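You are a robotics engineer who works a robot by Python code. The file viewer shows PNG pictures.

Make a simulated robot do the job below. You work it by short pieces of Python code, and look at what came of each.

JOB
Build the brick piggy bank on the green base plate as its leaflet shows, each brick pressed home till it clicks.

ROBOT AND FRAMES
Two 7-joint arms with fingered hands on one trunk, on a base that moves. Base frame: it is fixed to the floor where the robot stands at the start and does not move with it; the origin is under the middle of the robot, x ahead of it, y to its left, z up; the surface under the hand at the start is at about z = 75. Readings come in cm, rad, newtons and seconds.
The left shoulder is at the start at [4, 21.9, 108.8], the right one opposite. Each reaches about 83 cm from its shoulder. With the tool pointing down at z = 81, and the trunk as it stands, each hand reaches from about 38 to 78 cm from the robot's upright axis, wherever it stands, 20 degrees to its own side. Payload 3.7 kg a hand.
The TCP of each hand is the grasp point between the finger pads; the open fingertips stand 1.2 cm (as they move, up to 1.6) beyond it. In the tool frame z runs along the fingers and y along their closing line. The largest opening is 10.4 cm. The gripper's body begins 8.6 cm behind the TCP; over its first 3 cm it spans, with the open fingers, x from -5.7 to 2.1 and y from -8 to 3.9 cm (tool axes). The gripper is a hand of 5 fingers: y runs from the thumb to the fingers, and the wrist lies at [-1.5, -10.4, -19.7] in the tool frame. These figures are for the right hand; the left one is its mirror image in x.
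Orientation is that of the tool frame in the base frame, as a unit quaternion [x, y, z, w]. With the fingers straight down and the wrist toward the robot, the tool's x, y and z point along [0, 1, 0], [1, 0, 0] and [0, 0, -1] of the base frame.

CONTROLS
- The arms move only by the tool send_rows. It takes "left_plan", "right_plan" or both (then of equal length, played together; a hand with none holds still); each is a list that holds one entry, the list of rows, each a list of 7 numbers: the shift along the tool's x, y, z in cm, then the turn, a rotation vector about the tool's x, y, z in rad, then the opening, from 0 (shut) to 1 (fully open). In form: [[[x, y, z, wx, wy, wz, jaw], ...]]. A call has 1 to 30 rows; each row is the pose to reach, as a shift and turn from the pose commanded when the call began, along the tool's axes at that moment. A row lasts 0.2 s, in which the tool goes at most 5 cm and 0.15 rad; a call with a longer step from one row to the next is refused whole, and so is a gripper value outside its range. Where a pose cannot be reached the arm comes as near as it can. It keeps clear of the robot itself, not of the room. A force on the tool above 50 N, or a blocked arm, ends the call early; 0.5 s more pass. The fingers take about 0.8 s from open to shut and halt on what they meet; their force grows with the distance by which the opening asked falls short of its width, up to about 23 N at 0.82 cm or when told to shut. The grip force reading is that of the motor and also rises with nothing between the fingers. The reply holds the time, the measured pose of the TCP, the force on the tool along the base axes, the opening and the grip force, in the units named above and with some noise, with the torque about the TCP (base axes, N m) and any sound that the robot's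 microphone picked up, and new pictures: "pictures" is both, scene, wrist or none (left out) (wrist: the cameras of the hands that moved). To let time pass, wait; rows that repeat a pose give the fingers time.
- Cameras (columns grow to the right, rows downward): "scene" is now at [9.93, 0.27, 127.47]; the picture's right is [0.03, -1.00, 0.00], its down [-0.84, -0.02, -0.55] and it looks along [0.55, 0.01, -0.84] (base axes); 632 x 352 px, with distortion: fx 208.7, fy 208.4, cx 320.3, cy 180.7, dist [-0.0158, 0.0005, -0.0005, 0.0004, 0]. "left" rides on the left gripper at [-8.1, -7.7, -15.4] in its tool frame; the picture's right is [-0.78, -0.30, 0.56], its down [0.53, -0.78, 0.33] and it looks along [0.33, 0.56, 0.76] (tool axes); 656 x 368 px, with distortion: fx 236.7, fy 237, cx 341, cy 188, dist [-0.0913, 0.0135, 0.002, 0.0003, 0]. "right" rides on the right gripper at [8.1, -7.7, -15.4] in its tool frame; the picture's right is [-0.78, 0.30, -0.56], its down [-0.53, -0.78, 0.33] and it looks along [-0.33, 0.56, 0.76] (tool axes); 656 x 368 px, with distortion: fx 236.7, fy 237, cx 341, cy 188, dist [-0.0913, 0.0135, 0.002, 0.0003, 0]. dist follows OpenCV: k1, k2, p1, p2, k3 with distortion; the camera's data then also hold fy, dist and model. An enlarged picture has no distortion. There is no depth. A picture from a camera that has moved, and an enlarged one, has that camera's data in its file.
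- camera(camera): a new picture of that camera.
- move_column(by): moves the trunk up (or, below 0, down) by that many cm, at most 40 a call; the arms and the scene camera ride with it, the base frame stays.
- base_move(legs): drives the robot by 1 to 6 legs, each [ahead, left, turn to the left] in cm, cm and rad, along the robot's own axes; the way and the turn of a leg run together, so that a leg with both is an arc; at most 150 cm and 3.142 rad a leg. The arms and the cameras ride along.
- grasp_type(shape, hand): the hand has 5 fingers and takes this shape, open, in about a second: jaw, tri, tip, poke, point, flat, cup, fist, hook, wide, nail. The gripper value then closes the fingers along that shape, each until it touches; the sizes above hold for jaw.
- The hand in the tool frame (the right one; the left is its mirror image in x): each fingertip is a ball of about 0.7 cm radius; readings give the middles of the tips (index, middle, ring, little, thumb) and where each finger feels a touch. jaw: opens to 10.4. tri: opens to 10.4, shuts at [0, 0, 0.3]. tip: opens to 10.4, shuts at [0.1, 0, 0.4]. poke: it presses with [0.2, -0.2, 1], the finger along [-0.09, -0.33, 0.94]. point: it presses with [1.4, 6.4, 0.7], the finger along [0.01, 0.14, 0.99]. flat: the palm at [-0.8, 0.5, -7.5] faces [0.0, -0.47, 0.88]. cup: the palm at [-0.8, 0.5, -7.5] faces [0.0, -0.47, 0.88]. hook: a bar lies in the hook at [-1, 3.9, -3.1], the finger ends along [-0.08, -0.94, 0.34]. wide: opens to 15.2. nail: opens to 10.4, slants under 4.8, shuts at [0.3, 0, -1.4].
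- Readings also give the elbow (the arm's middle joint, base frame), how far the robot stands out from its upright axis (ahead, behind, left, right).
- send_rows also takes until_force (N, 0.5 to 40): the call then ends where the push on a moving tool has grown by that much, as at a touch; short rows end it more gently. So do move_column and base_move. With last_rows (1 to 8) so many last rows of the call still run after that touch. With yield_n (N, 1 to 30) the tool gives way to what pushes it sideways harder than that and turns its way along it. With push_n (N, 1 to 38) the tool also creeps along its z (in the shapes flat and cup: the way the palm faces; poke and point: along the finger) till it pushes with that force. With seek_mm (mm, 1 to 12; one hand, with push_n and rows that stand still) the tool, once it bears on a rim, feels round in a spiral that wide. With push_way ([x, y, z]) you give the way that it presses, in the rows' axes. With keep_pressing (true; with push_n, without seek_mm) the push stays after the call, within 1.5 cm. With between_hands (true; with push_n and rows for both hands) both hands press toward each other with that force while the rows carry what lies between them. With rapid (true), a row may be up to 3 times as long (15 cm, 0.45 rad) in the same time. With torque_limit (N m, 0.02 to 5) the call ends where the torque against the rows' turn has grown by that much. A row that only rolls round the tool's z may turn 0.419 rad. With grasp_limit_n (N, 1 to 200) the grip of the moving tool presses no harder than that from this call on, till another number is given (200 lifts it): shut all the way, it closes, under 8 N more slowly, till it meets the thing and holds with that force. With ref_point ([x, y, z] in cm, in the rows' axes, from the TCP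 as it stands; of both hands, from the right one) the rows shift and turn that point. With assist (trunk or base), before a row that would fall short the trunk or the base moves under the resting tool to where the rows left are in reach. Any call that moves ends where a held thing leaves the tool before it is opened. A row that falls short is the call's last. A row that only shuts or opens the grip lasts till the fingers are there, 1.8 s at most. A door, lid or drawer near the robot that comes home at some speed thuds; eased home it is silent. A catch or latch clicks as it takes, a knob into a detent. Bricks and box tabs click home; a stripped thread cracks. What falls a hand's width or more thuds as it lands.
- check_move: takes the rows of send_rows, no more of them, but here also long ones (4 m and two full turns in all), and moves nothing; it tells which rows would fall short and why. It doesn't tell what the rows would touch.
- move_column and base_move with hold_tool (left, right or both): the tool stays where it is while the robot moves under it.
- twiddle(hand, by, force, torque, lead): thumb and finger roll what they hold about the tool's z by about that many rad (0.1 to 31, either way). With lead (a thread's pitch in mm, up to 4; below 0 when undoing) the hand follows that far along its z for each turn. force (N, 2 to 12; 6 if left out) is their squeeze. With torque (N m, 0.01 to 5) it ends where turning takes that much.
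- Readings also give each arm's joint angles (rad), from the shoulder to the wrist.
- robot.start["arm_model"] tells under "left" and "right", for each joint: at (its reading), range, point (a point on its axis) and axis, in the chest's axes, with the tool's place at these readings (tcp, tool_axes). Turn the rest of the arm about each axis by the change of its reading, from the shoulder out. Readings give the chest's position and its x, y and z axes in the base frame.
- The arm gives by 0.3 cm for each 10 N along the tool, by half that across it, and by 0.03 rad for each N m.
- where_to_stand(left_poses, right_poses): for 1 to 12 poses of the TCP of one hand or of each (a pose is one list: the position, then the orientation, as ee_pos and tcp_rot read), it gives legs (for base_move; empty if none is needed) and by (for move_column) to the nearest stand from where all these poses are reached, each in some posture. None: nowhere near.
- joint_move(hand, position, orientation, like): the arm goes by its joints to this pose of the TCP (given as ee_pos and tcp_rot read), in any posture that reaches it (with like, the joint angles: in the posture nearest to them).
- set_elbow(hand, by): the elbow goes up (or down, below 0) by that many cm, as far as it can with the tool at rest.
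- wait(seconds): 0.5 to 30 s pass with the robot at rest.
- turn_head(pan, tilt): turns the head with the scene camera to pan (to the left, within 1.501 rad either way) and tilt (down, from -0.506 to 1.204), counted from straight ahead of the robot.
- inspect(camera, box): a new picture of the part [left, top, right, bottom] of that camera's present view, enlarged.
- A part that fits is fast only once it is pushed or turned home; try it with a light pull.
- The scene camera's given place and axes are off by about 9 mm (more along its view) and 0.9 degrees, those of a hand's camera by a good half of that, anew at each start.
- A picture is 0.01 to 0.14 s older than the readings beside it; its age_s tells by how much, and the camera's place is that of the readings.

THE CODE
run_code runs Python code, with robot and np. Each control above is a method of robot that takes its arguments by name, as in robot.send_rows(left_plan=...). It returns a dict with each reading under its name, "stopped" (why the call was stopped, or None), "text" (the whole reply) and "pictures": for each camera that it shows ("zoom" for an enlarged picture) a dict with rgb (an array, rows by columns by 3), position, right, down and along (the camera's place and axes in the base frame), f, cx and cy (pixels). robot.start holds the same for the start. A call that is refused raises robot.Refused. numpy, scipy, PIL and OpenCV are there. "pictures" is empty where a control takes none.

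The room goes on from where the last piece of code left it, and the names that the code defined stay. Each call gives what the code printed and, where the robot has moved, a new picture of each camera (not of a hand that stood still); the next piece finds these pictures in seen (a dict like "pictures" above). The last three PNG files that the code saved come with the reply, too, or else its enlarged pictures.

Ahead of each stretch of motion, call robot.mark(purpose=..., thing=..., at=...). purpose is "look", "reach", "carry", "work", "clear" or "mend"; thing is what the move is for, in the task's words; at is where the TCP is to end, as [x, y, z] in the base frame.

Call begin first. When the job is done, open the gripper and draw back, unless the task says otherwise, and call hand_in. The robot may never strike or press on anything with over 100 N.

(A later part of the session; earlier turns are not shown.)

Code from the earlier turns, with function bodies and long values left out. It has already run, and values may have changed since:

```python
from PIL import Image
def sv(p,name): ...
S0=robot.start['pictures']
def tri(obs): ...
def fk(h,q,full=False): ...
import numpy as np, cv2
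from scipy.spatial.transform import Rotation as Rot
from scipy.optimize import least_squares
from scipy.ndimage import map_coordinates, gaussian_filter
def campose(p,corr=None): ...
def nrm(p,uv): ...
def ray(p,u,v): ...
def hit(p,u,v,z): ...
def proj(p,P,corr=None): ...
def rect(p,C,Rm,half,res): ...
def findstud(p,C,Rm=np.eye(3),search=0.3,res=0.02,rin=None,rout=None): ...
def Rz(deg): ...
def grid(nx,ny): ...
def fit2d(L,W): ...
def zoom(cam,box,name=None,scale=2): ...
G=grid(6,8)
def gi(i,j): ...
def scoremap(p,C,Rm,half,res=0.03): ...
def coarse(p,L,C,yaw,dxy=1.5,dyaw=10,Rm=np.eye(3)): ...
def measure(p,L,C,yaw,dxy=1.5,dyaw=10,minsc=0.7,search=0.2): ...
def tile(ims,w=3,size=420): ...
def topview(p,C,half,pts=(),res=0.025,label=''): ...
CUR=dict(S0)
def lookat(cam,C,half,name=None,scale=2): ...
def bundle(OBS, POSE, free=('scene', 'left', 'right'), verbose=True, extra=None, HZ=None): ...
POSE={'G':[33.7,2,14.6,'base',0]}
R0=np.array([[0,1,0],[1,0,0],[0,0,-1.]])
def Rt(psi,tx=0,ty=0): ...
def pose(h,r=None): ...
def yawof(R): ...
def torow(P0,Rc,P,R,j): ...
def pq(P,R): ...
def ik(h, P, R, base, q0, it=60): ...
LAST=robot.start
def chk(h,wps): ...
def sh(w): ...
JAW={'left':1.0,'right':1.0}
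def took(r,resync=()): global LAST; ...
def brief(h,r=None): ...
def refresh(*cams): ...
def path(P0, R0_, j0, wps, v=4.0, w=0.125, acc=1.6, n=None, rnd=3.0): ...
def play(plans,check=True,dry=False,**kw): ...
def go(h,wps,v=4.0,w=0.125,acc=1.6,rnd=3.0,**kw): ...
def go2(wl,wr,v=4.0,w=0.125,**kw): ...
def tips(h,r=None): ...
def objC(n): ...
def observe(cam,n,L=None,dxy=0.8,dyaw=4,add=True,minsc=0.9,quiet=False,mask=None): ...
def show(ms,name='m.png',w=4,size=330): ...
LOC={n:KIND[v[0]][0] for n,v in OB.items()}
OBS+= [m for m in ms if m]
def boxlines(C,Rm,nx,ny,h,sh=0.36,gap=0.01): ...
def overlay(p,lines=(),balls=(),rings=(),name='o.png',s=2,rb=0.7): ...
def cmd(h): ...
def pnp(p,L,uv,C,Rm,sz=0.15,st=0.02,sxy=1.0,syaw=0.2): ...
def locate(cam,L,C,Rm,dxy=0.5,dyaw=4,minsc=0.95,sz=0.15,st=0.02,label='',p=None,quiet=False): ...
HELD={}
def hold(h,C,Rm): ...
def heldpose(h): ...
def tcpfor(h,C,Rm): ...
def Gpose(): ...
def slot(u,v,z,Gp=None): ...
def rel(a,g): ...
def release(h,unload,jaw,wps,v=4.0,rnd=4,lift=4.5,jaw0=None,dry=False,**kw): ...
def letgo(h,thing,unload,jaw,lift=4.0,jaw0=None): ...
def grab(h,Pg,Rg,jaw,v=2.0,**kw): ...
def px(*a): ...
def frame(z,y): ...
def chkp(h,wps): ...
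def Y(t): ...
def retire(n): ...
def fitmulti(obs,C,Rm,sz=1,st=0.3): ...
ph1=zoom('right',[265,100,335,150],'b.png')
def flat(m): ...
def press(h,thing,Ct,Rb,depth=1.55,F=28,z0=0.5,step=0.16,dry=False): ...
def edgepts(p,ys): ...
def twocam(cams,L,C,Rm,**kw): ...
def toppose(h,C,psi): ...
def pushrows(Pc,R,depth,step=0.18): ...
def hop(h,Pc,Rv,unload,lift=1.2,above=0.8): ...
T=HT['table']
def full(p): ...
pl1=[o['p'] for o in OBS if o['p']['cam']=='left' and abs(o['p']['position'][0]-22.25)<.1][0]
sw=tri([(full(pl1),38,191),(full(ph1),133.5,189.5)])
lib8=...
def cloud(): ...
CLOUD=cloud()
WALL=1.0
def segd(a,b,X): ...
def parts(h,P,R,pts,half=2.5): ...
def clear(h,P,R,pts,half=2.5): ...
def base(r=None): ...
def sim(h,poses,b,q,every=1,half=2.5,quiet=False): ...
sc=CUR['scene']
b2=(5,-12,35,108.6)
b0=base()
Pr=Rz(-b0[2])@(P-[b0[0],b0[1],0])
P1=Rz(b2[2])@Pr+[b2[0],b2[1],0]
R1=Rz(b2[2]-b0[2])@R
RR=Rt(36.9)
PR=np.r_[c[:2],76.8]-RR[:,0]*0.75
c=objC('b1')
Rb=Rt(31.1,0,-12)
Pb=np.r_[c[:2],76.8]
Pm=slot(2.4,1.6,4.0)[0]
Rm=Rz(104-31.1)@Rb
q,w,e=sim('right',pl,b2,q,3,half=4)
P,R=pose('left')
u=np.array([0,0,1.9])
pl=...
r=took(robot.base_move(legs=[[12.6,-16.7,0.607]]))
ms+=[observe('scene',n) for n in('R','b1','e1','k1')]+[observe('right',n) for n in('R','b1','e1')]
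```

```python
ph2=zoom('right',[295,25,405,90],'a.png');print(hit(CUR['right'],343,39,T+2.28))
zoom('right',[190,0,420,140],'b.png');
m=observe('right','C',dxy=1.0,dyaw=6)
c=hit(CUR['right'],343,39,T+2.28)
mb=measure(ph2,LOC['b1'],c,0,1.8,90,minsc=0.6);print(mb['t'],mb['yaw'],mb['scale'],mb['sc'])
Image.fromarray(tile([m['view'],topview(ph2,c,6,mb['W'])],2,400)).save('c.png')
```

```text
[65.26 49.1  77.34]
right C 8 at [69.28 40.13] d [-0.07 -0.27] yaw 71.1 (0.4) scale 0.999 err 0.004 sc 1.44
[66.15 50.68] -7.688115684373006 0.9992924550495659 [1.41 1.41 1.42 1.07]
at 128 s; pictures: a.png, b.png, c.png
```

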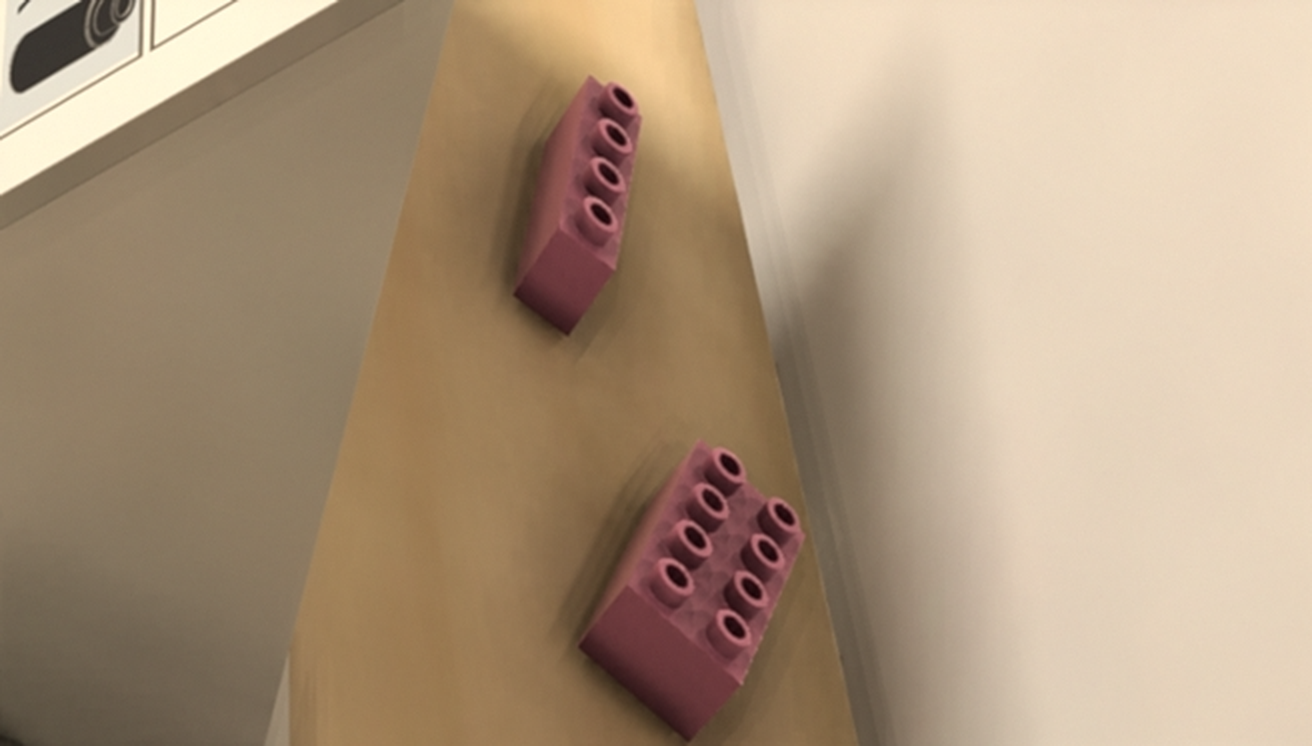

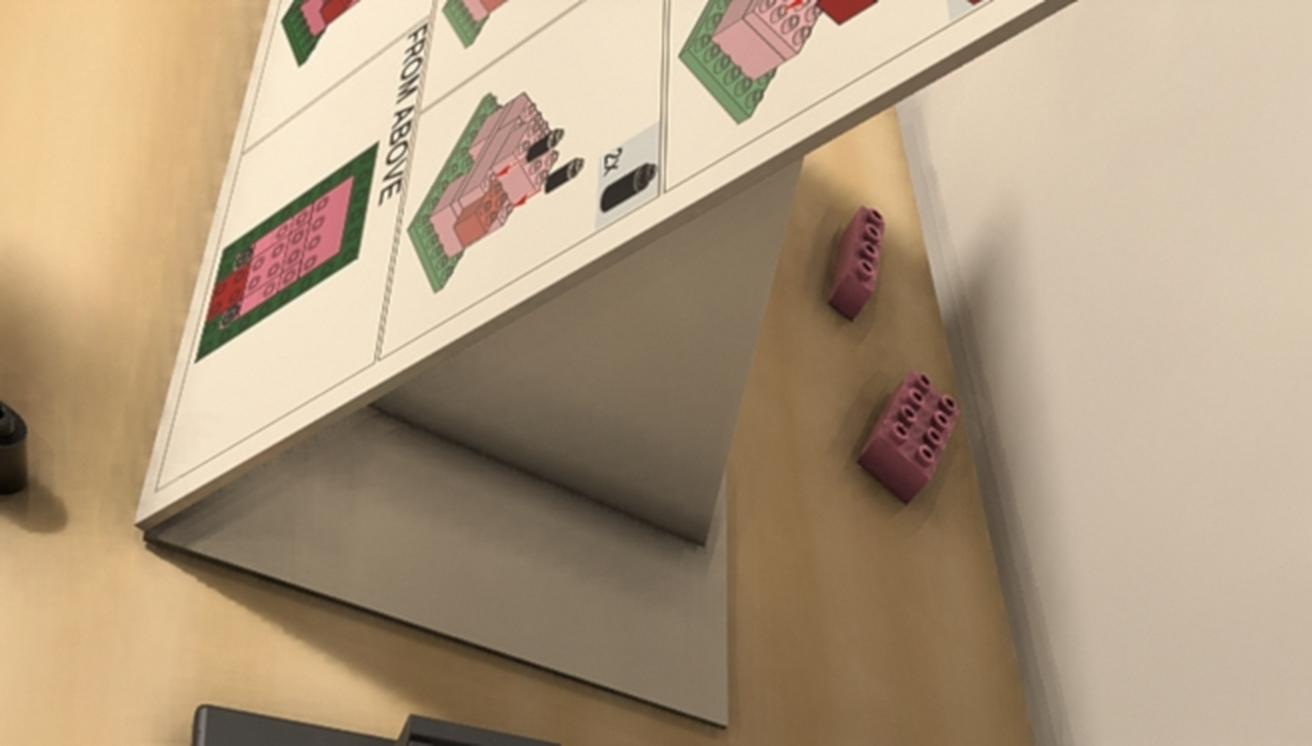

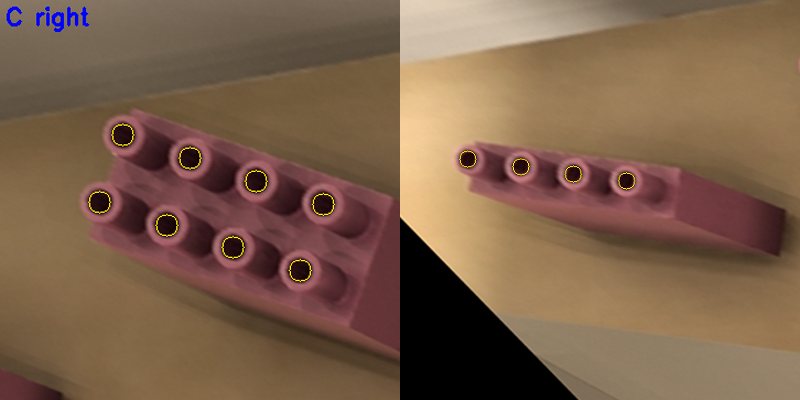

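```python
POSE['C'][:3]=[69.28,40.13,71.1];POSE['b2']=[66.15,50.68,-7.7,'brick',0];LOC['b2']=LOC['b1']
c=objC('R');RR=Rt(36.9);PR=np.r_[c[:2],T+1.3+0.38]-RR[:,0]*0.7+RR[:,1]*0.15
r=go('right',[(PR+[-3.5,-1,7],Rt(42),0.5),(PR+[-0.6,0,3],RR,0.47)],rnd=5)
refresh('scene','right');print(r['right_elbow'],r['right_fingertips'])
mR=locate('right',LOC['R'],c,Rz(36.9),label='R',st=0.005)
lookat('scene',[77,10,82],9,'a.png');zoom('right',[230,80,470,330],'b.png')
```

```text
t 130.2 right [74.16  9.18 79.76] yaw 36.7 z-axis [ 0.  0. -1.] F [-0.6, 0.4, -0.2] T [0.0, 0.01, 0.02] w 4.85 grip 0.1 stop None {"right joints allow a turn about the tool's z of": [1.222, -0.175]}
[50.27, -22.89, 99.3] [[0.89, 3.16, 0.37], [-0.82, 3.21, 0.43], [-2.55, -0.77, -5.6], [-3.69, -0.83, -6.12], [0.07, -3.3, 0.29]]
R right 6 C [74.18  9.63 77.38] yaw 37.02 up [0.0006, -0.0012] err 0.002 sd [0.03 0.   0.04] [0.24 0.24 0.15]
at 130 s; pictures: scene, right, a.png, b.png
```

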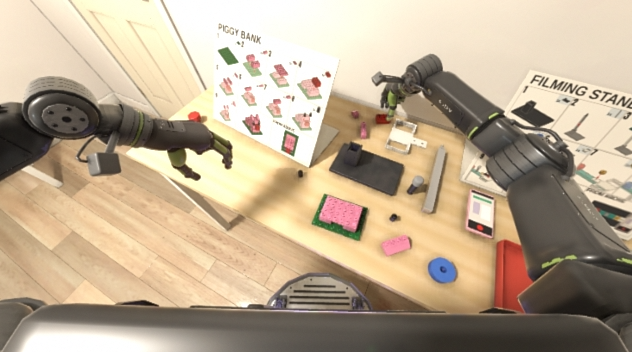

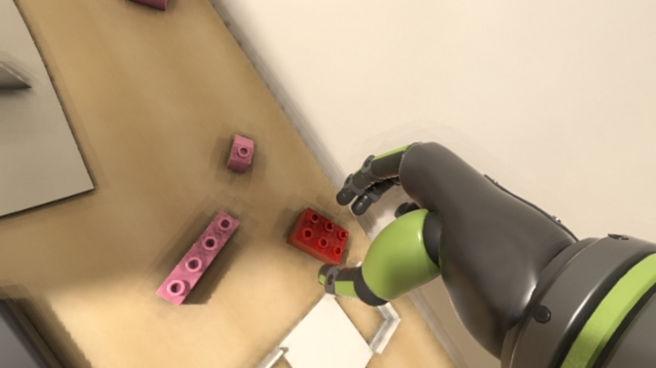

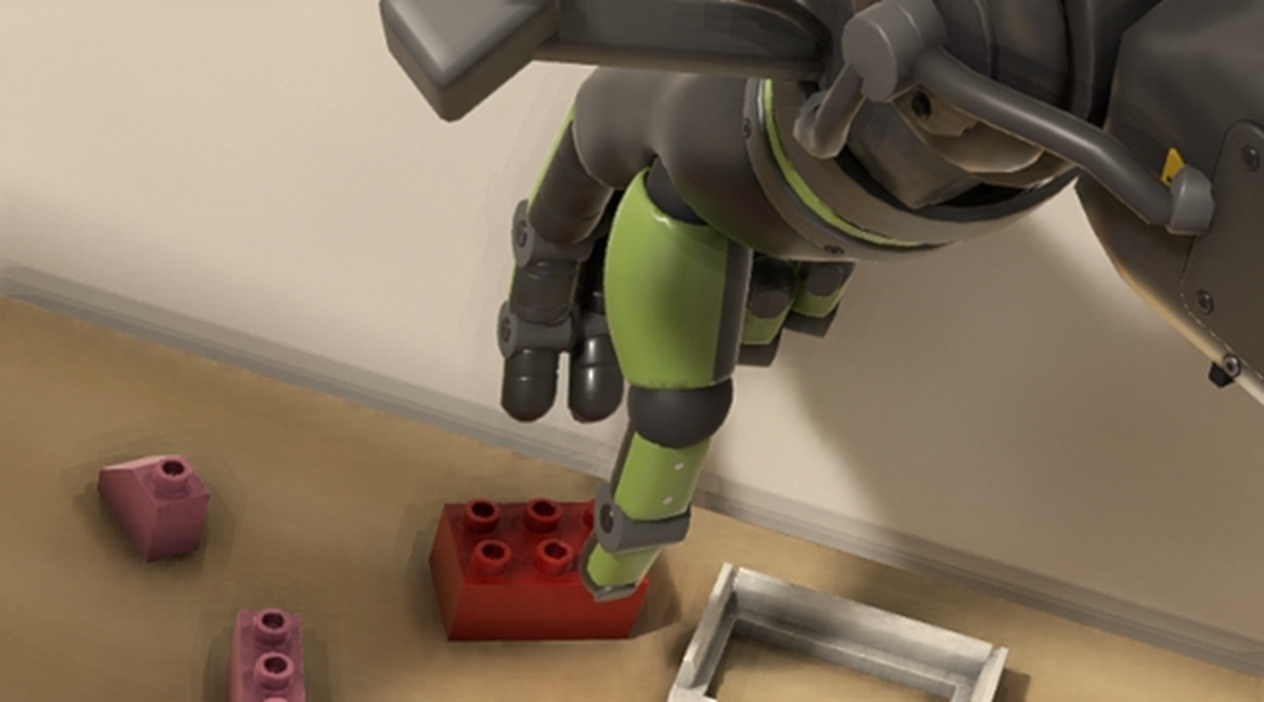

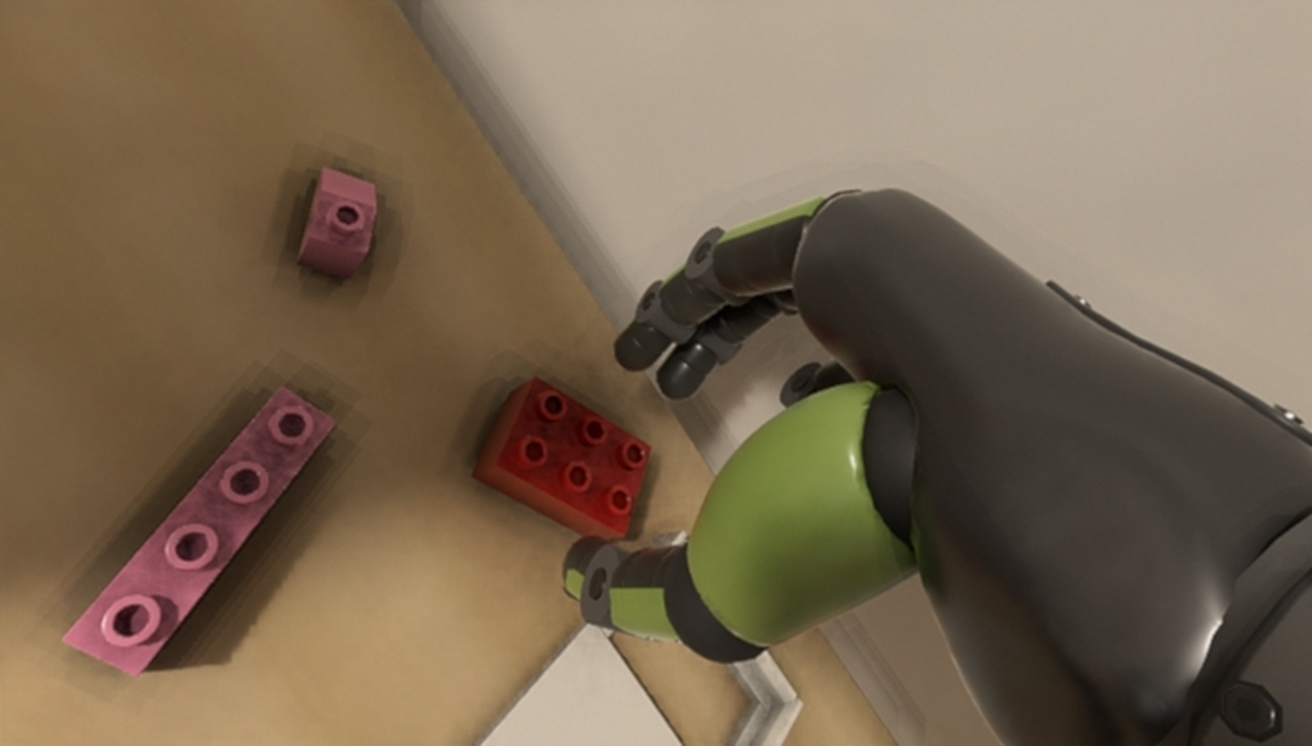

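```python
PR=np.r_[mR['C'][:2],T+1.3+0.38]-RR[:,0]*0.7+RR[:,1]*0.15
r=grab('right',PR,RR,0.45,v=1.6,grasp_limit_n=20)
assert 2<r['right_width']<3.5
refresh('right');mR=locate('right',LOC['R'],*flat(mR),label='R');hold('right',mR['C'],mR['R']);print(HELD['right'][0])
HELD['right']=(np.array([HELD['right'][0][0],-0.2,HELD['right'][0][2]+0.1]),R0.T)
Ct,Rtg=slot(0,4.0,4.48);Ph,Rh=tcpfor('right',Ct+[0,0,0.85],Rtg);print(Ph)
robot.mark(purpose='carry',thing='red 2x3 brick',at=[float(v) for v in Ph-[0,0,0.5]])
P,R=pose('right')
r=go('right',[(P+[-0.5,0,5],R,0),([60,2,87],Rt(31),0),([44,1.5,87],Rt(21),0),(Ph+[0,0,3.5],Rh,0),(Ph,Rh,0)],rnd=4,v=3.8)
refresh('scene','left','right');print(r['right_elbow'])
o=twocam(('right','left','scene'),LOC['R'],*heldpose('right'),st=0.03,sz=0.2);mR,mG=o[0]
hold('right',mR['C'],mR['R']);print(HELD['right'][0])
```

```text
t 133.1 right [74.76  9.3  76.67] yaw 37.3 z-axis [-0.  0. -1.] F [-0.5, 0.0, -0.5] T [0.01, -0.02, -0.02] w 2.42 grip 20.1 stop None {'right_touch': [[0.81, 1.51, 0.41], [-0.92, 1.37, 0.54], None, None, [0.01, -1.71, 0.3]], "right joints allow a turn about the tool's z of": [1.047, -0.175]}
R right 6 C [74.27  9.65 77.31] yaw 36.46 up [-0.0009, 0.0095] err 0.002 sd [0.03 0.01 0.04] [0.39 0.39 0.19]
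[ 0.58 -0.18 -0.64]
[33.23  5.36 80.85]
t 136.9 right [33.19  5.6  80.89] yaw 15.1 z-axis [ 0.    0.01 -1.  ] F [-0.6, 0.4, 0.2] T [0.01, 0.0, -0.01] w 2.38 grip 20.1 stop None {'right_touch': [[0.81, 1.5, 0.41], [-0.97, 1.47, 0.39], None, None, [0.0, -1.69, 0.36]], "right joints allow a turn about the tool's z of": [4.363, -1.745]}
[48.64, -13.5, 105.7]
right 6 13 G at [33.85  1.89 76.01] rel [0.07 4.23 5.46] [-0.73  0.2  -0.47]
left 6 21 G at [34.04  1.95 76.18] rel [0.09 4.21 5.43] [-0.38  0.25 -0.59]
held not found
[ 0.46 -0.24 -0.59]
at 137 s; pictures: scene, right, m.png
```

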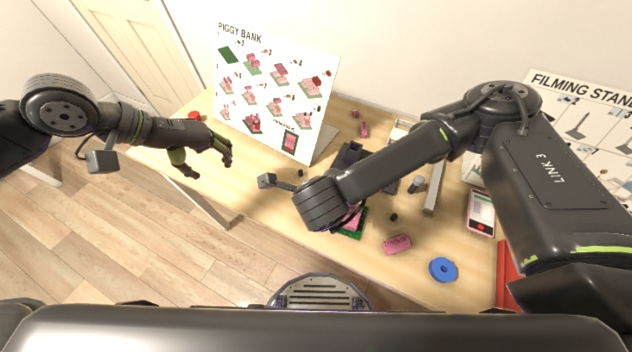

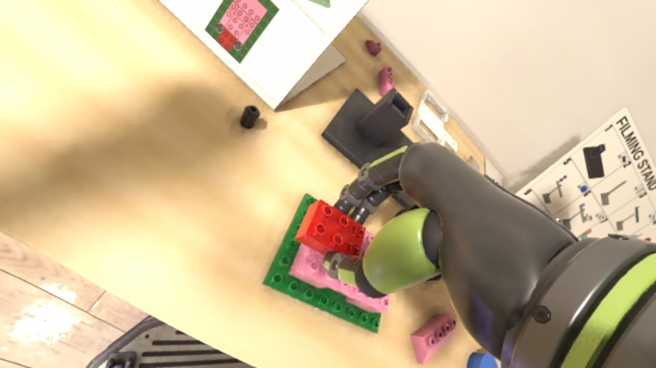

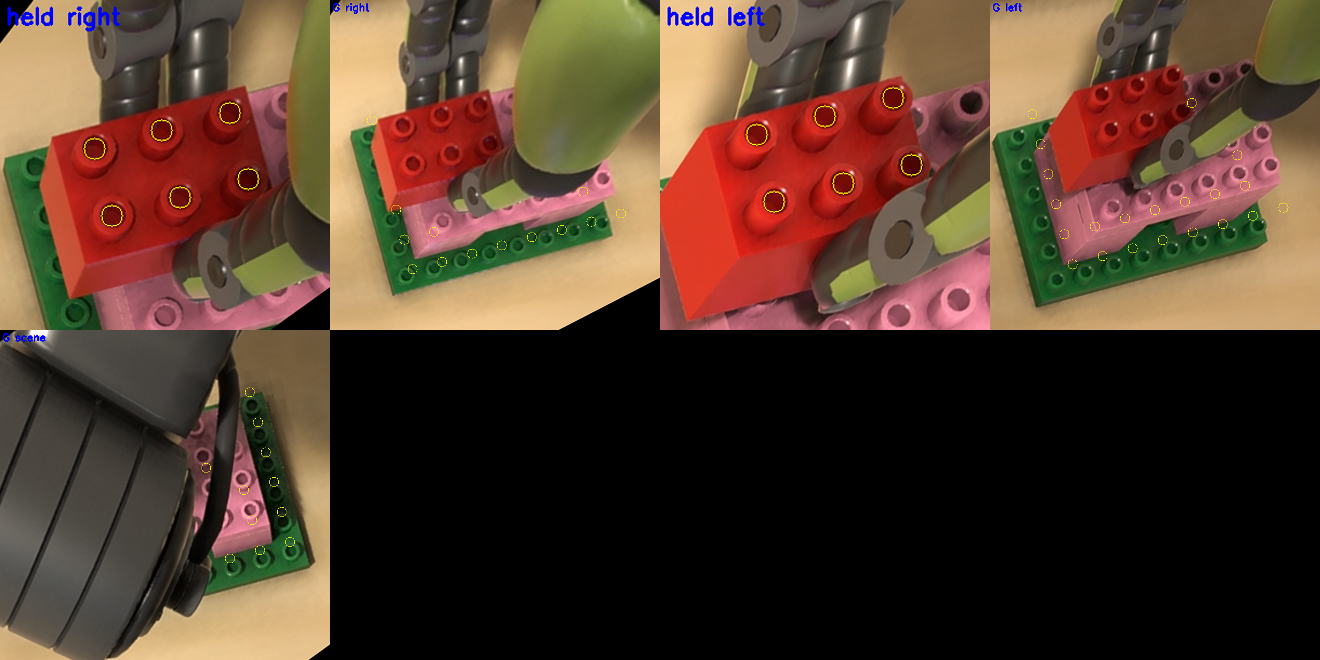

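```python
def setdown(h,Ct,Rb,F=3,zs=(0.62,0.52,0.42,0.3,0.17,0.05)):
    Pe,Re=tcpfor(h,Ct,Rb);P,R=pose(h)
    return play({h:[(Pe+[0,0,z],Re,JAW[h]) for z in zs]},until_force=F)
def bottomerr(m,g,u,v,h=2.28):
    d=g['R'].T@(m['C']-m['R'][:,2]*h-g['C']);e=d[:2]-[u,v];print('  bottom error',e);return e
def pushdown(h,depth,F,step=0.16):
    P,R=pose(h);return play({h:[(P-[0,0,z],R,JAW[h]) for z in np.arange(0.22,depth+1e-6,step)]},until_force=F)
Ct,Rtg=slot(0,4.0,4.48,flat(mG))
r=setdown('right',Ct,Rtg)
refresh('left','right');o=twocam(('right','left'),LOC['R'],*heldpose('right'),st=0.03,sz=0.2);mR,mG=o[0]
hold('right',mR['C'],mR['R']);e=np.mean([bottomerr(*x,0,4.0) for x in o],0)
if np.abs(e).max()<0.06:
    robot.mark(purpose='work',thing='press the red 2x3 brick home',at=[float(v) for v in pose('right')[0]-[0,0,.35]])
    r=pushdown('right',1.35,22)
    refresh('left','right');o=twocam(('right','left'),LOC['R'],Ct,Rtg,st=0.03,sz=0.2);mR,mG=o[0]
```

```text
t 138.4 right [33.09  5.14 80.12] yaw 15.2 z-axis [ 0.    0.01 -1.  ] F [0.2, 0.0, 0.8] T [0.0, -0.01, -0.01] w 2.42 grip 20.1 stop stopped in row 5 (right hand): the force on the tool changed by as much as was asked; the commanded pose now lies on the row's line, as far along as the tool got {'right_touch': [[0.8, 1.45, 0.42], [-0.89, 1.5, 0.38], None, None, [-0.01, -1.72, 0.3]], "right joints allow a turn about the tool's z of": [4.363, -1.745], 'stopped in row 5 (right hand)': "the force on the tool changed by as much as was asked; the commanded pose now lies on the row's line, as far along as the tool got"}
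right 6 12 G at [33.74  1.93 76.01] rel [0.   3.98 4.82] [-0.12  0.14 -0.1 ]
left 6 20 G at [33.83  2.02 76.11] rel [0.01 3.99 4.79] [ 0.04  0.36 -0.21]
  bottom error [-0.   -0.03]
  bottom error [-0.01 -0.01]
t 140.9 right [33.22  5.25 79.76] yaw 15.2 z-axis [ 0.01  0.02 -1.  ] F [0.2, -0.1, 3.4] T [0.0, -0.03, 0.0] w 2.41 grip 20.3 stop stopped in row 8 (right hand): the force on the tool changed by as much as was asked; the commanded pose now lies on the row's line, as far along as the tool got {'right_touch': [[0.78, 1.57, 0.39], [-0.9, 1.48, 0.37], None, None, [-0.1, -1.59, 0.29]], "right joints allow a turn about the tool's z of": [4.363, -1.745], 'heard': 'click', 'stopped in row 8 (right hand)': "the force on the tool changed by as much as was asked; the commanded pose now lies on the row's line, as far along as the tool got"}
right 6 11 G at [33.9   2.02 76.02] rel [-0.    3.99  4.47] [-0.49 -0.13  0.13]
left 6 19 G at [33.9   2.09 76.11] rel [-0.01  4.01  4.48] [-0.15  0.25  0.03]
at 141 s; pictures: scene, right, m.png
```

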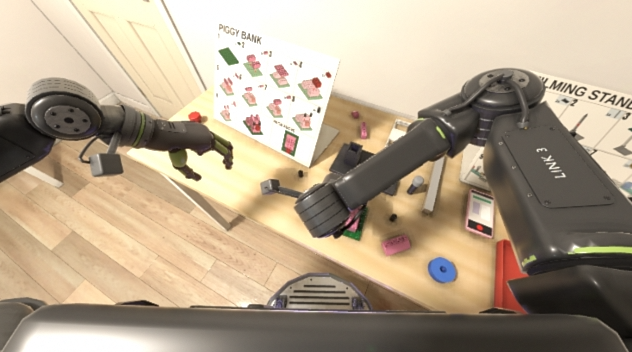

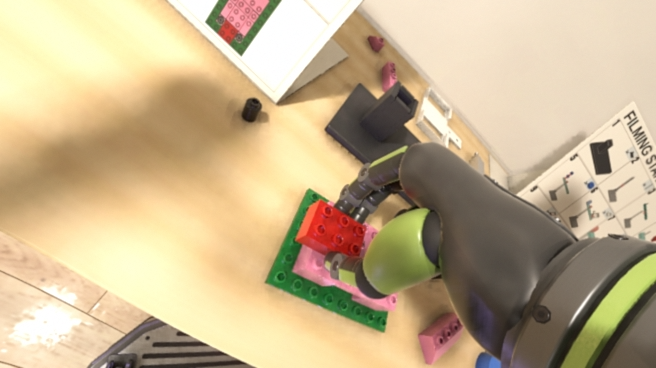

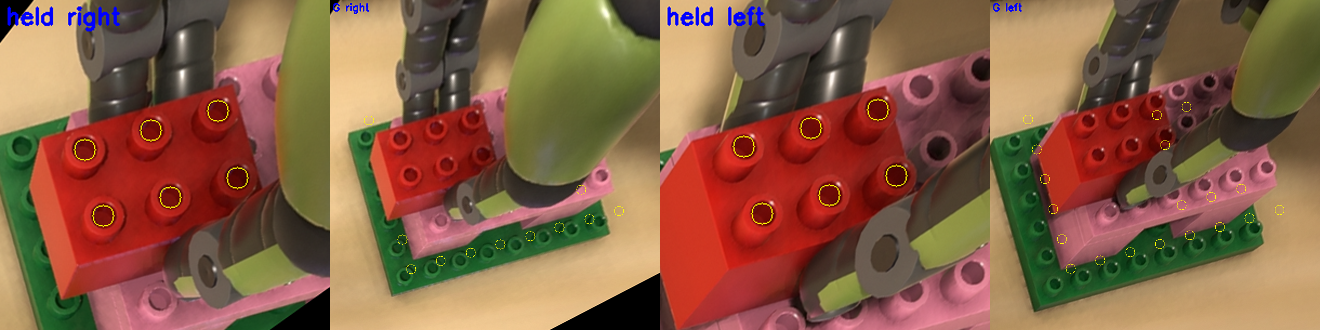

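```python
pg=full(ph2)
f=ph2['f']
def hity(p,u,v,y):
    o,d=ray(p,u,v);return o+d*(y-o[1])/d[1]
print('prop edge',hity(ph2,*px(290,650),27.5),hity(ph2,*px(453,5),27.5),'| ph1',hity(ph1,*px(1038,558),27.5),hity(ph1,*px(432,657),27.5))
q=np.array(LAST['right_joint angles']);P,R=pose('right');b=base()
c=objC('b1');Pb=np.r_[c[:2],76.8]
for lean in(10,14,18):
    Rb=Rt(31.1,0,lean)
    pl=path(P,R,0,[(P+[0,0,6.5],R,0),([46,1,88],Rt(24,0,lean*.7),0),([59,5,87],Rb,0),(Pb+[0.5,-1,6],Rb,0),(Pb,Rb,0)]);q1,w,e=sim('right',pl,b,q,3,half=4,quiet=True);print(lean,Rb[:,2],w,e)
    Pm=slot(2.4,1.6,3.9)[0];Rm=Rz(105-31.1)@Rb
    pl=path(Pb,Rb,0,[(Pb+[0.5,-1,6],Rb,0),([58,3,87.5],Rz(20)@Rb,0),([44,1,87],Rz(60)@Rb,0),(Pm+[0,0,5],Rm,0),(Pm,Rm,0)]);q2,w,e=sim('right',pl,b,q1,3,half=4,quiet=True);print(w,e,q2)
```

```text
prop edge [57.96 27.5  79.61] [55.02 27.5  89.65] | ph1 [58.92 27.5  75.73] [55.77 27.5  86.8 ]
10 [-0.09  0.15 -0.98] (np.float64(3.4), 'cam', 'leaflet', 13) 0.0
(np.float64(3.3), 'fing', 'post', 8) 0.026 [ 1.82  0.67 -2.23  2.11 -1.57  0.38 -2.98]
14 [-0.12  0.21 -0.97] (np.float64(4.5), 'cam', 'leaflet', 13) 0.0
(np.float64(3.3), 'fing', 'post', 8) 0.143 [ 1.58  0.81 -1.93  2.1  -1.64  0.62 -2.98]
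18 [-0.16  0.26 -0.95] (np.float64(4.7), 'fing', 'post', 7) 0.0
(np.float64(3.3), 'fing', 'post', 8) 0.202 [ 1.69  0.8  -2.06  2.07 -1.54  0.54 -2.98]
at 141 s; pictures: none, as the robot has not moved
```

```python
CLOUD['gusset']=np.array([[59-(y-27.5)*.06-b*6,y,75.4+b*20.5] for y in np.arange(27.5,53,1.) for b in np.linspace(0,1,21)])
Rb=Rt(31.1,0,8);Rm=Rz(105-31.1)@Rb
print(chkp('right',[(P+[0,0,6.5],R),([46,1,88],Rt(24,0,6)),([59,5,87],Rb),(Pb+[0.5,-1,6],Rb),(Pb,Rb),(Pb+[0.5,-1,6],Rb),([58,3,87.5],Rz(20)@Rb),([44,1,87],Rz(60)@Rb),(Pm+[0,0,5],Rm),(Pm,Rm)]))
r=letgo('right','red 2x3 brick',0.1,0.44,lift=4)
robot.mark(purpose='reach',thing='first pink 1x4 brick',at=[float(v) for v in Pb])
r=took(robot.grasp_type(shape='tip',hand='right'));JAW['right']=1;print(r['right_fingertips'])
retire('G');refresh('scene','left')
LOC['G']=np.r_[[l for l in G if abs(l[0])>3 or abs(l[1])>5],[l for l in LOC['P']+[0,0,2.56] if abs(l[0])>2 or l[1]<1.5],LOC['R']+[0,4,4.48]]
r=go('right',[([46,1,88],Rt(24,0,6),0.9),([59,5,87],Rb,0.8),(Pb+[0.3,-0.6,6],Rb,0.78),(Pb+[0,0,2.8],Rb,0.76)],rnd=4)
refresh('scene','left','right');print(r['right_elbow'],r['right_fingertips'],r['right_joint angles'])
mG=locate('scene',LOC['G'],*Gpose(),label='G',st=0.005);POSE['G'][:3]=[*mG['C'][:2],yawof(mG['R']@R0)]
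mb=locate('right',LOC['b1'],c,Rz(-58.8),label='b1',st=0.003)
overlay(mb['p'],boxlines(mb['C'],mb['R'],1,4,1.92),tips('right')[[0,4]],name='a.png')
```

```text
every row is in reach /9
t 143.5 right [33.09  5.29 83.93] yaw 15.2 z-axis [ 0.    0.01 -1.  ] F [-0.7, -0.1, 0.0] T [0.01, 0.0, 0.02] w 4.6 grip 0.1 stop None {"right joints allow a turn about the tool's z of": [4.363, -1.745]}
[[0.04, 5.96, 0.13], [-0.91, -0.26, -4.52], [-2.48, -0.66, -5.48], [-3.66, -0.83, -6.22], [0.04, -5.91, 0.11]]
t 147.2 right [65.1  12.59 79.44] yaw 31.3 z-axis [-0.07  0.12 -0.99] F [-0.3, 0.3, 0.3] T [0.0, -0.01, 0.0] w 7.89 grip 0.1 stop None {"right joints allow a turn about the tool's z of": [1.571, -0.349]}
[51.98, -23.67, 108.6] [[-0.04, 4.59, 0.37], [-0.91, -0.38, -4.8], [-2.48, -0.66, -5.48], [-3.66, -0.83, -6.22], [0.0, -4.83, 0.31]] [1.599, 0.536, -1.936, 1.365, -2.051, 0.784, -1.902]
G scene 39 C [33.82  1.99 76.1 ] yaw 15.88 up [-0.0015, -0.0015] err 0.006 sd [0.01 0.   0.02] [0.05 0.05 0.03]
b1 right 4 C [65.06 12.46 77.34] yaw -58.81 up [-0.0, -0.0] err 0.002 sd [0.02 0.01 0.05] [0.17 0.17 0.15]
at 147 s; pictures: scene, right, a.png
```

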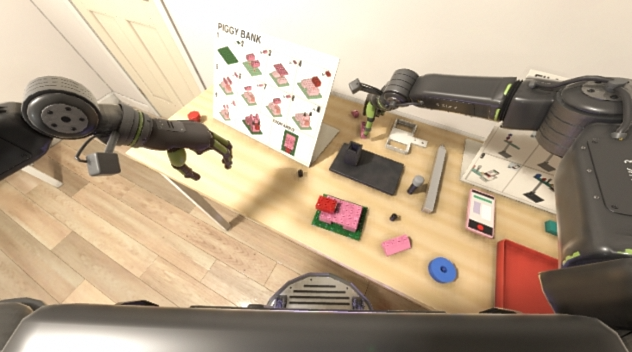

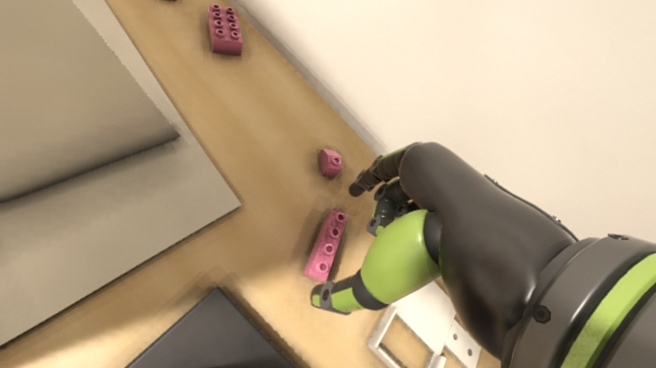

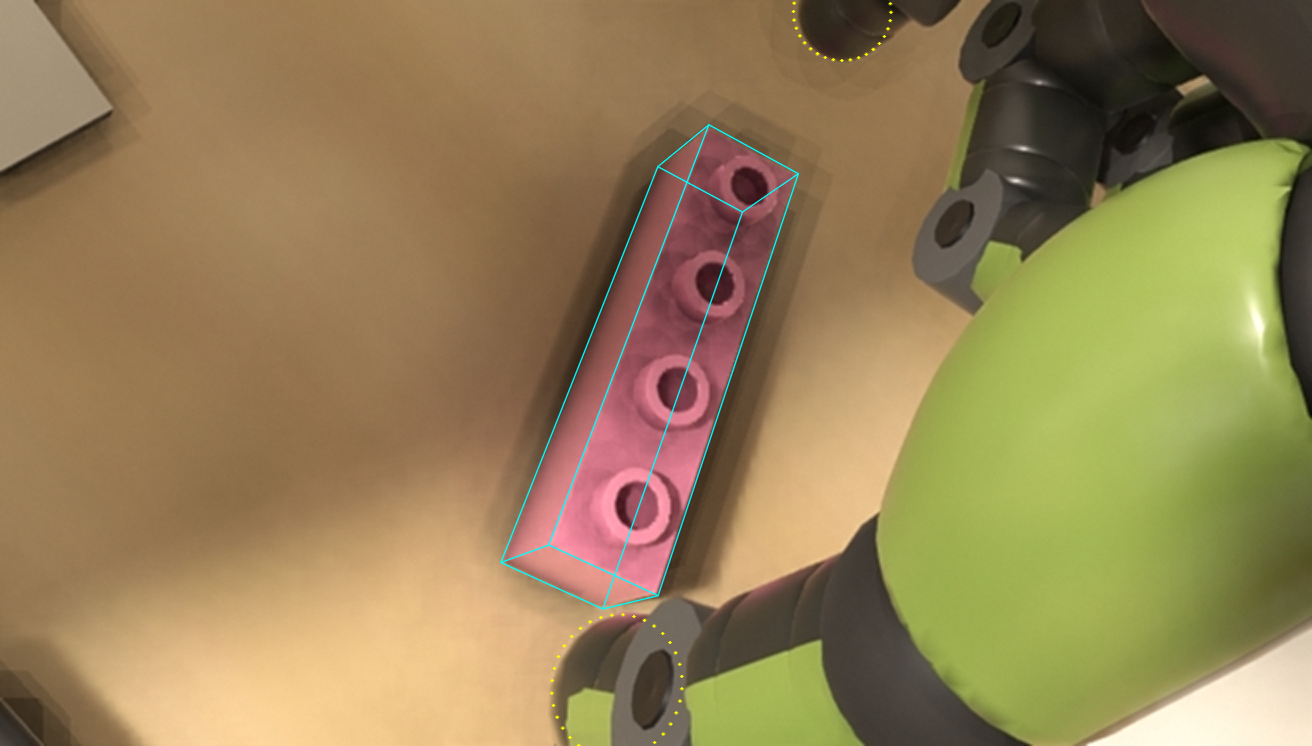

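```python
lib9=r'''
def prism(prof,a,axis):
    # profile (list of (s,z), counter-clockwise) extruded by +-a along local axis 0 or 1; returns edges with face normals
    prof=np.array(prof,float);n=len(prof)
    def P(s,z,t): return np.array([t,s,z]) if axis==0 else np.array([s,t,z])
    N=[]
    for i in range(n):
        d=prof[(i+1)%n]-prof[i];d/=np.linalg.norm(d);N.append(P(d[1],-d[0],0))
    E=[]
    for i in range(n):
        E.append((P(*prof[i],-a),P(*prof[i],a),N[i-1],N[i]))
        for t in(-1,1): E.append((P(*prof[i],t*a),P(*prof[(i+1)%n],t*a),N[i],P(0,0,t)))
    return E
def boxE(nx,ny,h=1.92):
    b=ny*.8-.01;return prism([(-b,-.36-h),(b,-.36-h),(b,-.36),(-b,-.36)],nx*.8-.01,0)
def visE(p,E,C,Rm,thr=0.06):
    t=campose(p)[1];out=[]
    for a,b,n1,n2 in E:
        v=t-(C+Rm@(a+b)/2);v/=np.linalg.norm(v);d=[(Rm@n)@v for n in(n1,n2)]
        if max(d)>thr and not(0<min(d)<0.03): out.append((a,b))
    return out
def edgeobs(p,E,C,Rm,rng,pink=True):
    I=gaussian_filter(p['rgb'].astype(float),(0.7,0.7,0));Lg=np.log(I+12);H,W=I.shape[:2];out=[]
    for a,b in visE(p,E,C,Rm):
        n=int(np.linalg.norm(b-a)/0.2)
        if n<2: continue
        X=a+np.linspace(0,1,n+2)[1:-1,None]*(b-a);Xw=X@Rm.T+C;uv=proj(p,Xw);d=proj(p,Xw+Rm@(b-a)*0.01)-uv;d/=np.linalg.norm(d,axis=1)[:,None]
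        s=p['f']/np.linalg.norm(C-campose(p)[1]);k=np.arange(-rng*s-2,rng*s+2.01,0.25)
        for x,q,t in zip(X,uv,d):
            nn=np.array([-t[1],t[0]]);S=q+k[None,:,None]*nn+np.array([-2,-1,0,1,2])[:,None,None]*t
            if S.min()<1 or S[...,0].max()>W-2 or S[...,1].max()>H-2: continue
            pr=np.stack([map_coordinates(Lg[...,c],[S[...,1],S[...,0]],order=1).mean(0) for c in range(3)],1)
            g=np.linalg.norm(np.gradient(pr,axis=0),axis=1)*4;i=g.argmax()
            if i<2 or i>len(k)-3 or g[i]<0.025: continue
            if pink:
                c1,c2=pr[max(i-10,0)],pr[min(i+10,len(k)-1)];isp=lambda c:c[0]-c[1]>0.22 and c[2]-c[1]>-0.16
                if not(isp(c1) or isp(c2)): continue
            out.append((x,q+k[i]*nn,nn,s))
    return out
def refine(ms,E,C,Rm,rngs=(0.16,0.08,0.05),st=0.06,draw=None,quiet=False,shifts=None):
    # ms: stud measurements (p, L, uv) of one body; shifts: per-picture offset of the frame
    shifts=shifts or [np.zeros(3)]*len(ms);C0,R0_=np.array(C),Rm
    for rng in rngs:
        EO=[edgeobs(m['p'],E,C+s,Rm,rng) for m,s in zip(ms,shifts)]
        A=[[np.array([o[i] for o in eo]) for i in range(4)] for eo in EO]
        def f(x):
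            R_=Rot.from_rotvec(x[3:]).as_matrix()@Rm;C_=C+x[:3];r=[]
            for m,a,s in zip(ms,A,shifts):
                sc=m['p']['f']/np.linalg.norm(C-campose(m['p'])[1])
                if len(m['L']): r.append(((proj(m['p'],m['L']@R_.T+C_+s)-m['uv'])/sc/0.005).ravel())
                if len(a[0]): r.append(((proj(m['p'],a[0]@R_.T+C_+s)-a[1])*a[2]).sum(1)/a[3]/0.012)
            return np.concatenate(r+[(C_-C0)/0.5,Rot.from_matrix(R_@R0_.T).as_rotvec()/st])
        so=least_squares(f,np.zeros(6),loss='cauchy',f_scale=1.2,x_scale=[.01]*3+[.005]*3);C=C+so.x[:3];Rm=Rot.from_rotvec(so.x[3:]).as_matrix()@Rm
    if not quiet: print('  edges',[len(e) for e in EO],'median res %.2f'%np.median(np.abs(so.fun)),'moved',(C-C0).round(2),np.degrees(Rot.from_matrix(Rm@R0_.T).as_rotvec()).round(1))
    if draw:
        ims=[overlay(m['p'],[(C+s+Rm@a,C+s+Rm@b) for a,b in visE(m['p'],E,C+s,Rm)],name=None) for m,s in zip(ms,shifts)]
        Image.fromarray(tile(ims,1,1100 if len(ims)==1 else 900)).save(draw)
    return dict(ms[0],C=C,R=Rm)
def held2(cams,L,E,C,Rm,draw='a.png',st=0.05,**kw):
    ms=[];gs=[]
    for cam in cams:
        g=locate(cam,LOC['G'],*Gpose(),label='G',st=0.004,quiet=True);m=locate(cam,L,C,Rm,label='held',quiet=True,st=0.01,sz=0.2,**kw)
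        if m and g: ms.append(m);gs.append(g);print(cam,len(m['L']),len(g['L']),'G',g['C'],'%.2f'%yawof(g['R']@R0),end='; ')
    k=len(ms[0]['L']);Ck=ms[0]['L'].mean(0)@ms[0]['R'].T+ms[0]['C']
    top=np.array([0,0,2.5]);sh=[g['C']+g['R']@top-gs[0]['C']-gs[0]['R']@top for g in gs]
    m=refine(ms,E,ms[0]['C'],ms[0]['R'],draw=draw,shifts=sh,st=st);rel(m,gs[0]);return m,gs[0]
'''
open('vis.py','a').write(lib9);exec(lib9)
E14=boxE(1,4);mt=refine([mb],E14,mb['C'],mb['R'])
Rb=Rt(31.2,0,8);out=-Rt(31.2)[:,0]
Pb=np.r_[mb['C'][:2],T+1.3]+out*0.12-Rb[:,2]*0.35+Rb[:,1]*0.15
r=grab('right',Pb,Rb,0.74,v=1.4,grasp_limit_n=18)
refresh('right');print(r['right_fingertips'])
mb=locate('right',LOC['b1'],*flat(mb),label='b1',st=0.01);mb=refine([mb],E14,mb['C'],mb['R'],draw='a.png');hold('right',mb['C'],mb['R']);print(HELD['right'][0],mb['R'][:,2])
```

```text
edges [138] median res 0.67 moved [ 0.1  -0.03 -0.24] [ 0.3 -0.7  0.3]
t 149.4 right [65.16 12.38 76.74] yaw 31.3 z-axis [-0.07  0.12 -0.99] F [0.4, 0.2, -0.8] T [-0.01, -0.01, -0.04] w 5.83 grip 18.1 stop None {'right_touch': [[-0.01, 3.14, 0.44], None, None, None, [0.04, -3.27, 0.38]], "right joints allow a turn about the tool's z of": [1.396, -0.349]}
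[[0.0, 3.48, 0.36], [-0.92, -0.46, -5.07], [-2.53, -0.72, -5.83], [-3.61, -0.86, -6.41], [-0.01, -3.83, 0.35]]
b1 right 4 C [65.12 12.51 77.29] yaw -58.77 up [0.002, 0.0012] err 0.001 sd [0.04 0.01 0.07] [0.55 0.52 0.23]
  edges [121] median res 0.58 moved [ 0.17 -0.06 -0.35] [ 1.1 -1.1  0.6]
[ 0.02  0.15 -0.2 ] [-0.02 -0.02  1.  ]
at 149 s; pictures: scene, right, a.png
```

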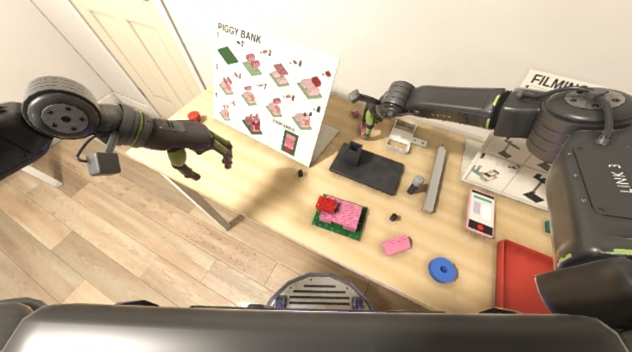

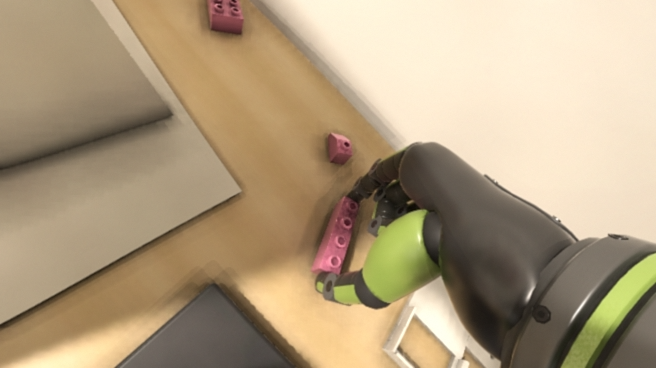

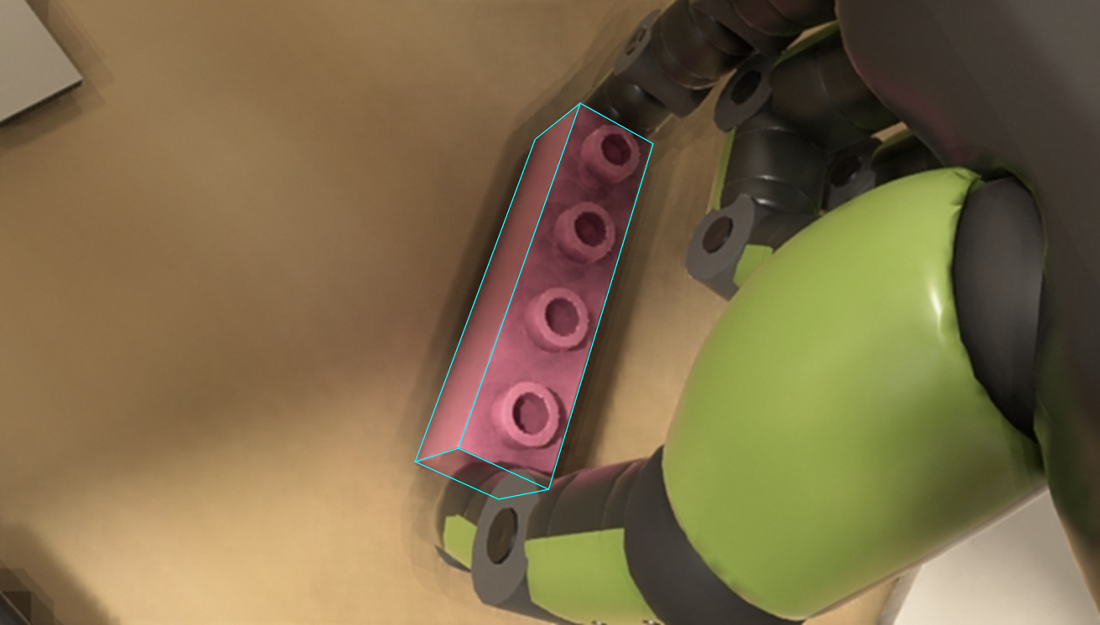

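```python
def boxE(nx,ny,h=1.92,g=0.01,sh=0.36):
    b=ny*.8-g;return prism([(-b,-sh-h),(b,-sh-h),(b,-sh),(-b,-sh)],nx*.8-g,0)
def fitdims(m,nx,ny,C,Rm):
    E=boxE(nx,ny);p=m['p'];eo=edgeobs(p,E,C,Rm,0.09);X,U,N,S=[np.array([o[i] for o in eo]) for i in range(4)]
    def f(x):
        Y=X.copy();Y[:,0]*=(nx*.8-x[4])/(nx*.8-.01);Y[:,1]*=(ny*.8-x[4])/(ny*.8-.01);Y[:,2]=-x[5]+(X[:,2]+.36)/1.92*x[6]
        R_=Rz(x[3])@Rm;C_=C+x[:3]
        return np.r_[((proj(p,Y@R_.T+C_)-U)*N).sum(1)/S/0.012,((proj(p,m['L']@R_.T+C_)-m['uv'])/S[0]/0.005).ravel(),x[2]/0.03]
    s=least_squares(f,[0,0,0,0,.01,.36,1.92],loss='cauchy');print(len(X),s.x.round(3).tolist(),np.median(np.abs(s.fun)).round(2))
m0=locate('right',LOC['b1'],objC('b1'),Rz(-58.8),p=mt['p'],st=0.001,sz=0.03,quiet=True);fitdims(m0,1,4,*flat(m0))
m0=locate('right',LOC['b1'],objC('b1'),Rz(-58.8),p=mb['p'],st=0.001,sz=0.03,quiet=True);fitdims(m0,1,4,*flat(m0))
for n,nx,ny in(('C',4,2),('A',4,2),('B',4,2),('b1',1,4)):
    for o in OBS:
        if o['obj']==n and o['p']['cam']!='scene' and 'W' in o:
            m0=locate('right',LOC[n],objC(n),Rz(POSE[n][2]),p=o['p'],st=0.001,sz=0.03,quiet=True);print(n,o['shot'],end=' ');fitdims(m0,nx,ny,*flat(m0))
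```

```text
131 [-0.001, -0.002, 0.001, 0.096, 0.031, 0.355, 1.938] 0.39
121 [-0.005, -0.01, -0.002, 0.205, 0.037, 0.36, 1.935] 0.46
C right49 150 [-0.008, -0.031, 0.02, -0.051, 0.016, 0.42, 1.885] 0.89
A left10 141 [-0.01, 0.016, -0.033, 0.007, 0.033, 0.406, 1.925] 0.39
B left2 99 [-0.003, -0.004, 0.019, 0.013, 0.028, 0.359, 1.947] 0.51
B left3 154 [0.008, -0.0, -0.012, 0.097, 0.032, 0.359, 1.936] 0.31
b1 right2 113 [-0.012, -0.011, 0.017, -0.008, 0.015, 0.41, 1.867] 0.97
b1 right49 101 [-0.005, 0.004, 0.004, 0.05, 0.02, 0.402, 1.892] 0.49
at 149 s; pictures: none, as the robot has not moved
```

```python
def boxE(nx,ny,h=1.92,g=0.032,sh=0.36):
    b=ny*.8-g;return prism([(-b,-sh-h),(b,-sh-h),(b,-sh),(-b,-sh)],nx*.8-g,0)
E14=boxE(1,4)
mb=locate('right',LOC['b1'],objC('b1'),Rz(-58.8),label='b1',st=0.01,sz=0.08);mb=refine([mb],E14,mb['C'],mb['R']);hold('right',*flat(mb));print(HELD['right'][0],mb['R'][:,2])
Ct,Rtg=slot(2.4+0.35,1.6,4.48);Ph,Rh=tcpfor('right',Ct+[0,0,0.85],Rtg);print(Ph,yawof(Rh))
robot.mark(purpose='carry',thing='first pink 1x4 brick',at=[float(v) for v in Ph-[0.3,0,0.5]])
P,R=pose('right')
r=go('right',[(P+[0.3,-0.6,6],R,0),([58,3,87.5],Rz(20)@R,0),([44,1,87],Rz(60)@R,0),(Ph+[0,0,4.5],Rh,0),(Ph,Rh,0)],rnd=3.5,v=3.5)
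refresh('scene','left','right');print(r['right_elbow'],r['right_joint angles'])
mb,mG=held2(('right','left'),LOC['b1'],E14,*heldpose('right'))
hold('right',mb['C'],mb['R']);print(HELD['right'][0])
```

```text
b1 right 4 C [65.11 12.51 77.31] yaw -58.81 up [0.0038, 0.0023] err 0.002 sd [0.03 0.01 0.06] [0.54 0.48 0.2 ]
  edges [124] median res 0.44 moved [ 0.   -0.01 -0.01] [-0.1 -0.   0.2]
[ 0.21  0.03 -0.53] [0. 0. 1.]
[36.16  4.29 80.83] 105.79799603279704
t 153.2 right [36.16  4.34 80.6 ] yaw 105.5 z-axis [-0.13 -0.03 -0.99] F [-0.2, -0.2, -0.6] T [-0.02, 0.03, 0.0] w 5.7 grip 17.6 stop None {'right_touch': [[0.08, 3.14, 0.42], None, None, None, [0.06, -3.27, 0.35]], "right joints allow a turn about the tool's z of": [6.109, 0.0]}
[52.21, -31.1, 109.62] [1.639, 0.763, -1.97, 2.126, -1.682, 0.588, -2.981]
right 4 34 G [33.89  2.   76.06] 15.95; left 4 32 G [33.86  2.09 76.11] 15.94;   edges [110, 99] median res 1.03 moved [-0.02 -0.03 -0.04] [ 0.  -1.  -0.2]
rel [2.48 1.57 5.15] [ 0.12 -1.04 -0.68]
[ 0.44 -0.06 -0.57]
at 153 s; pictures: scene, right, a.png
```

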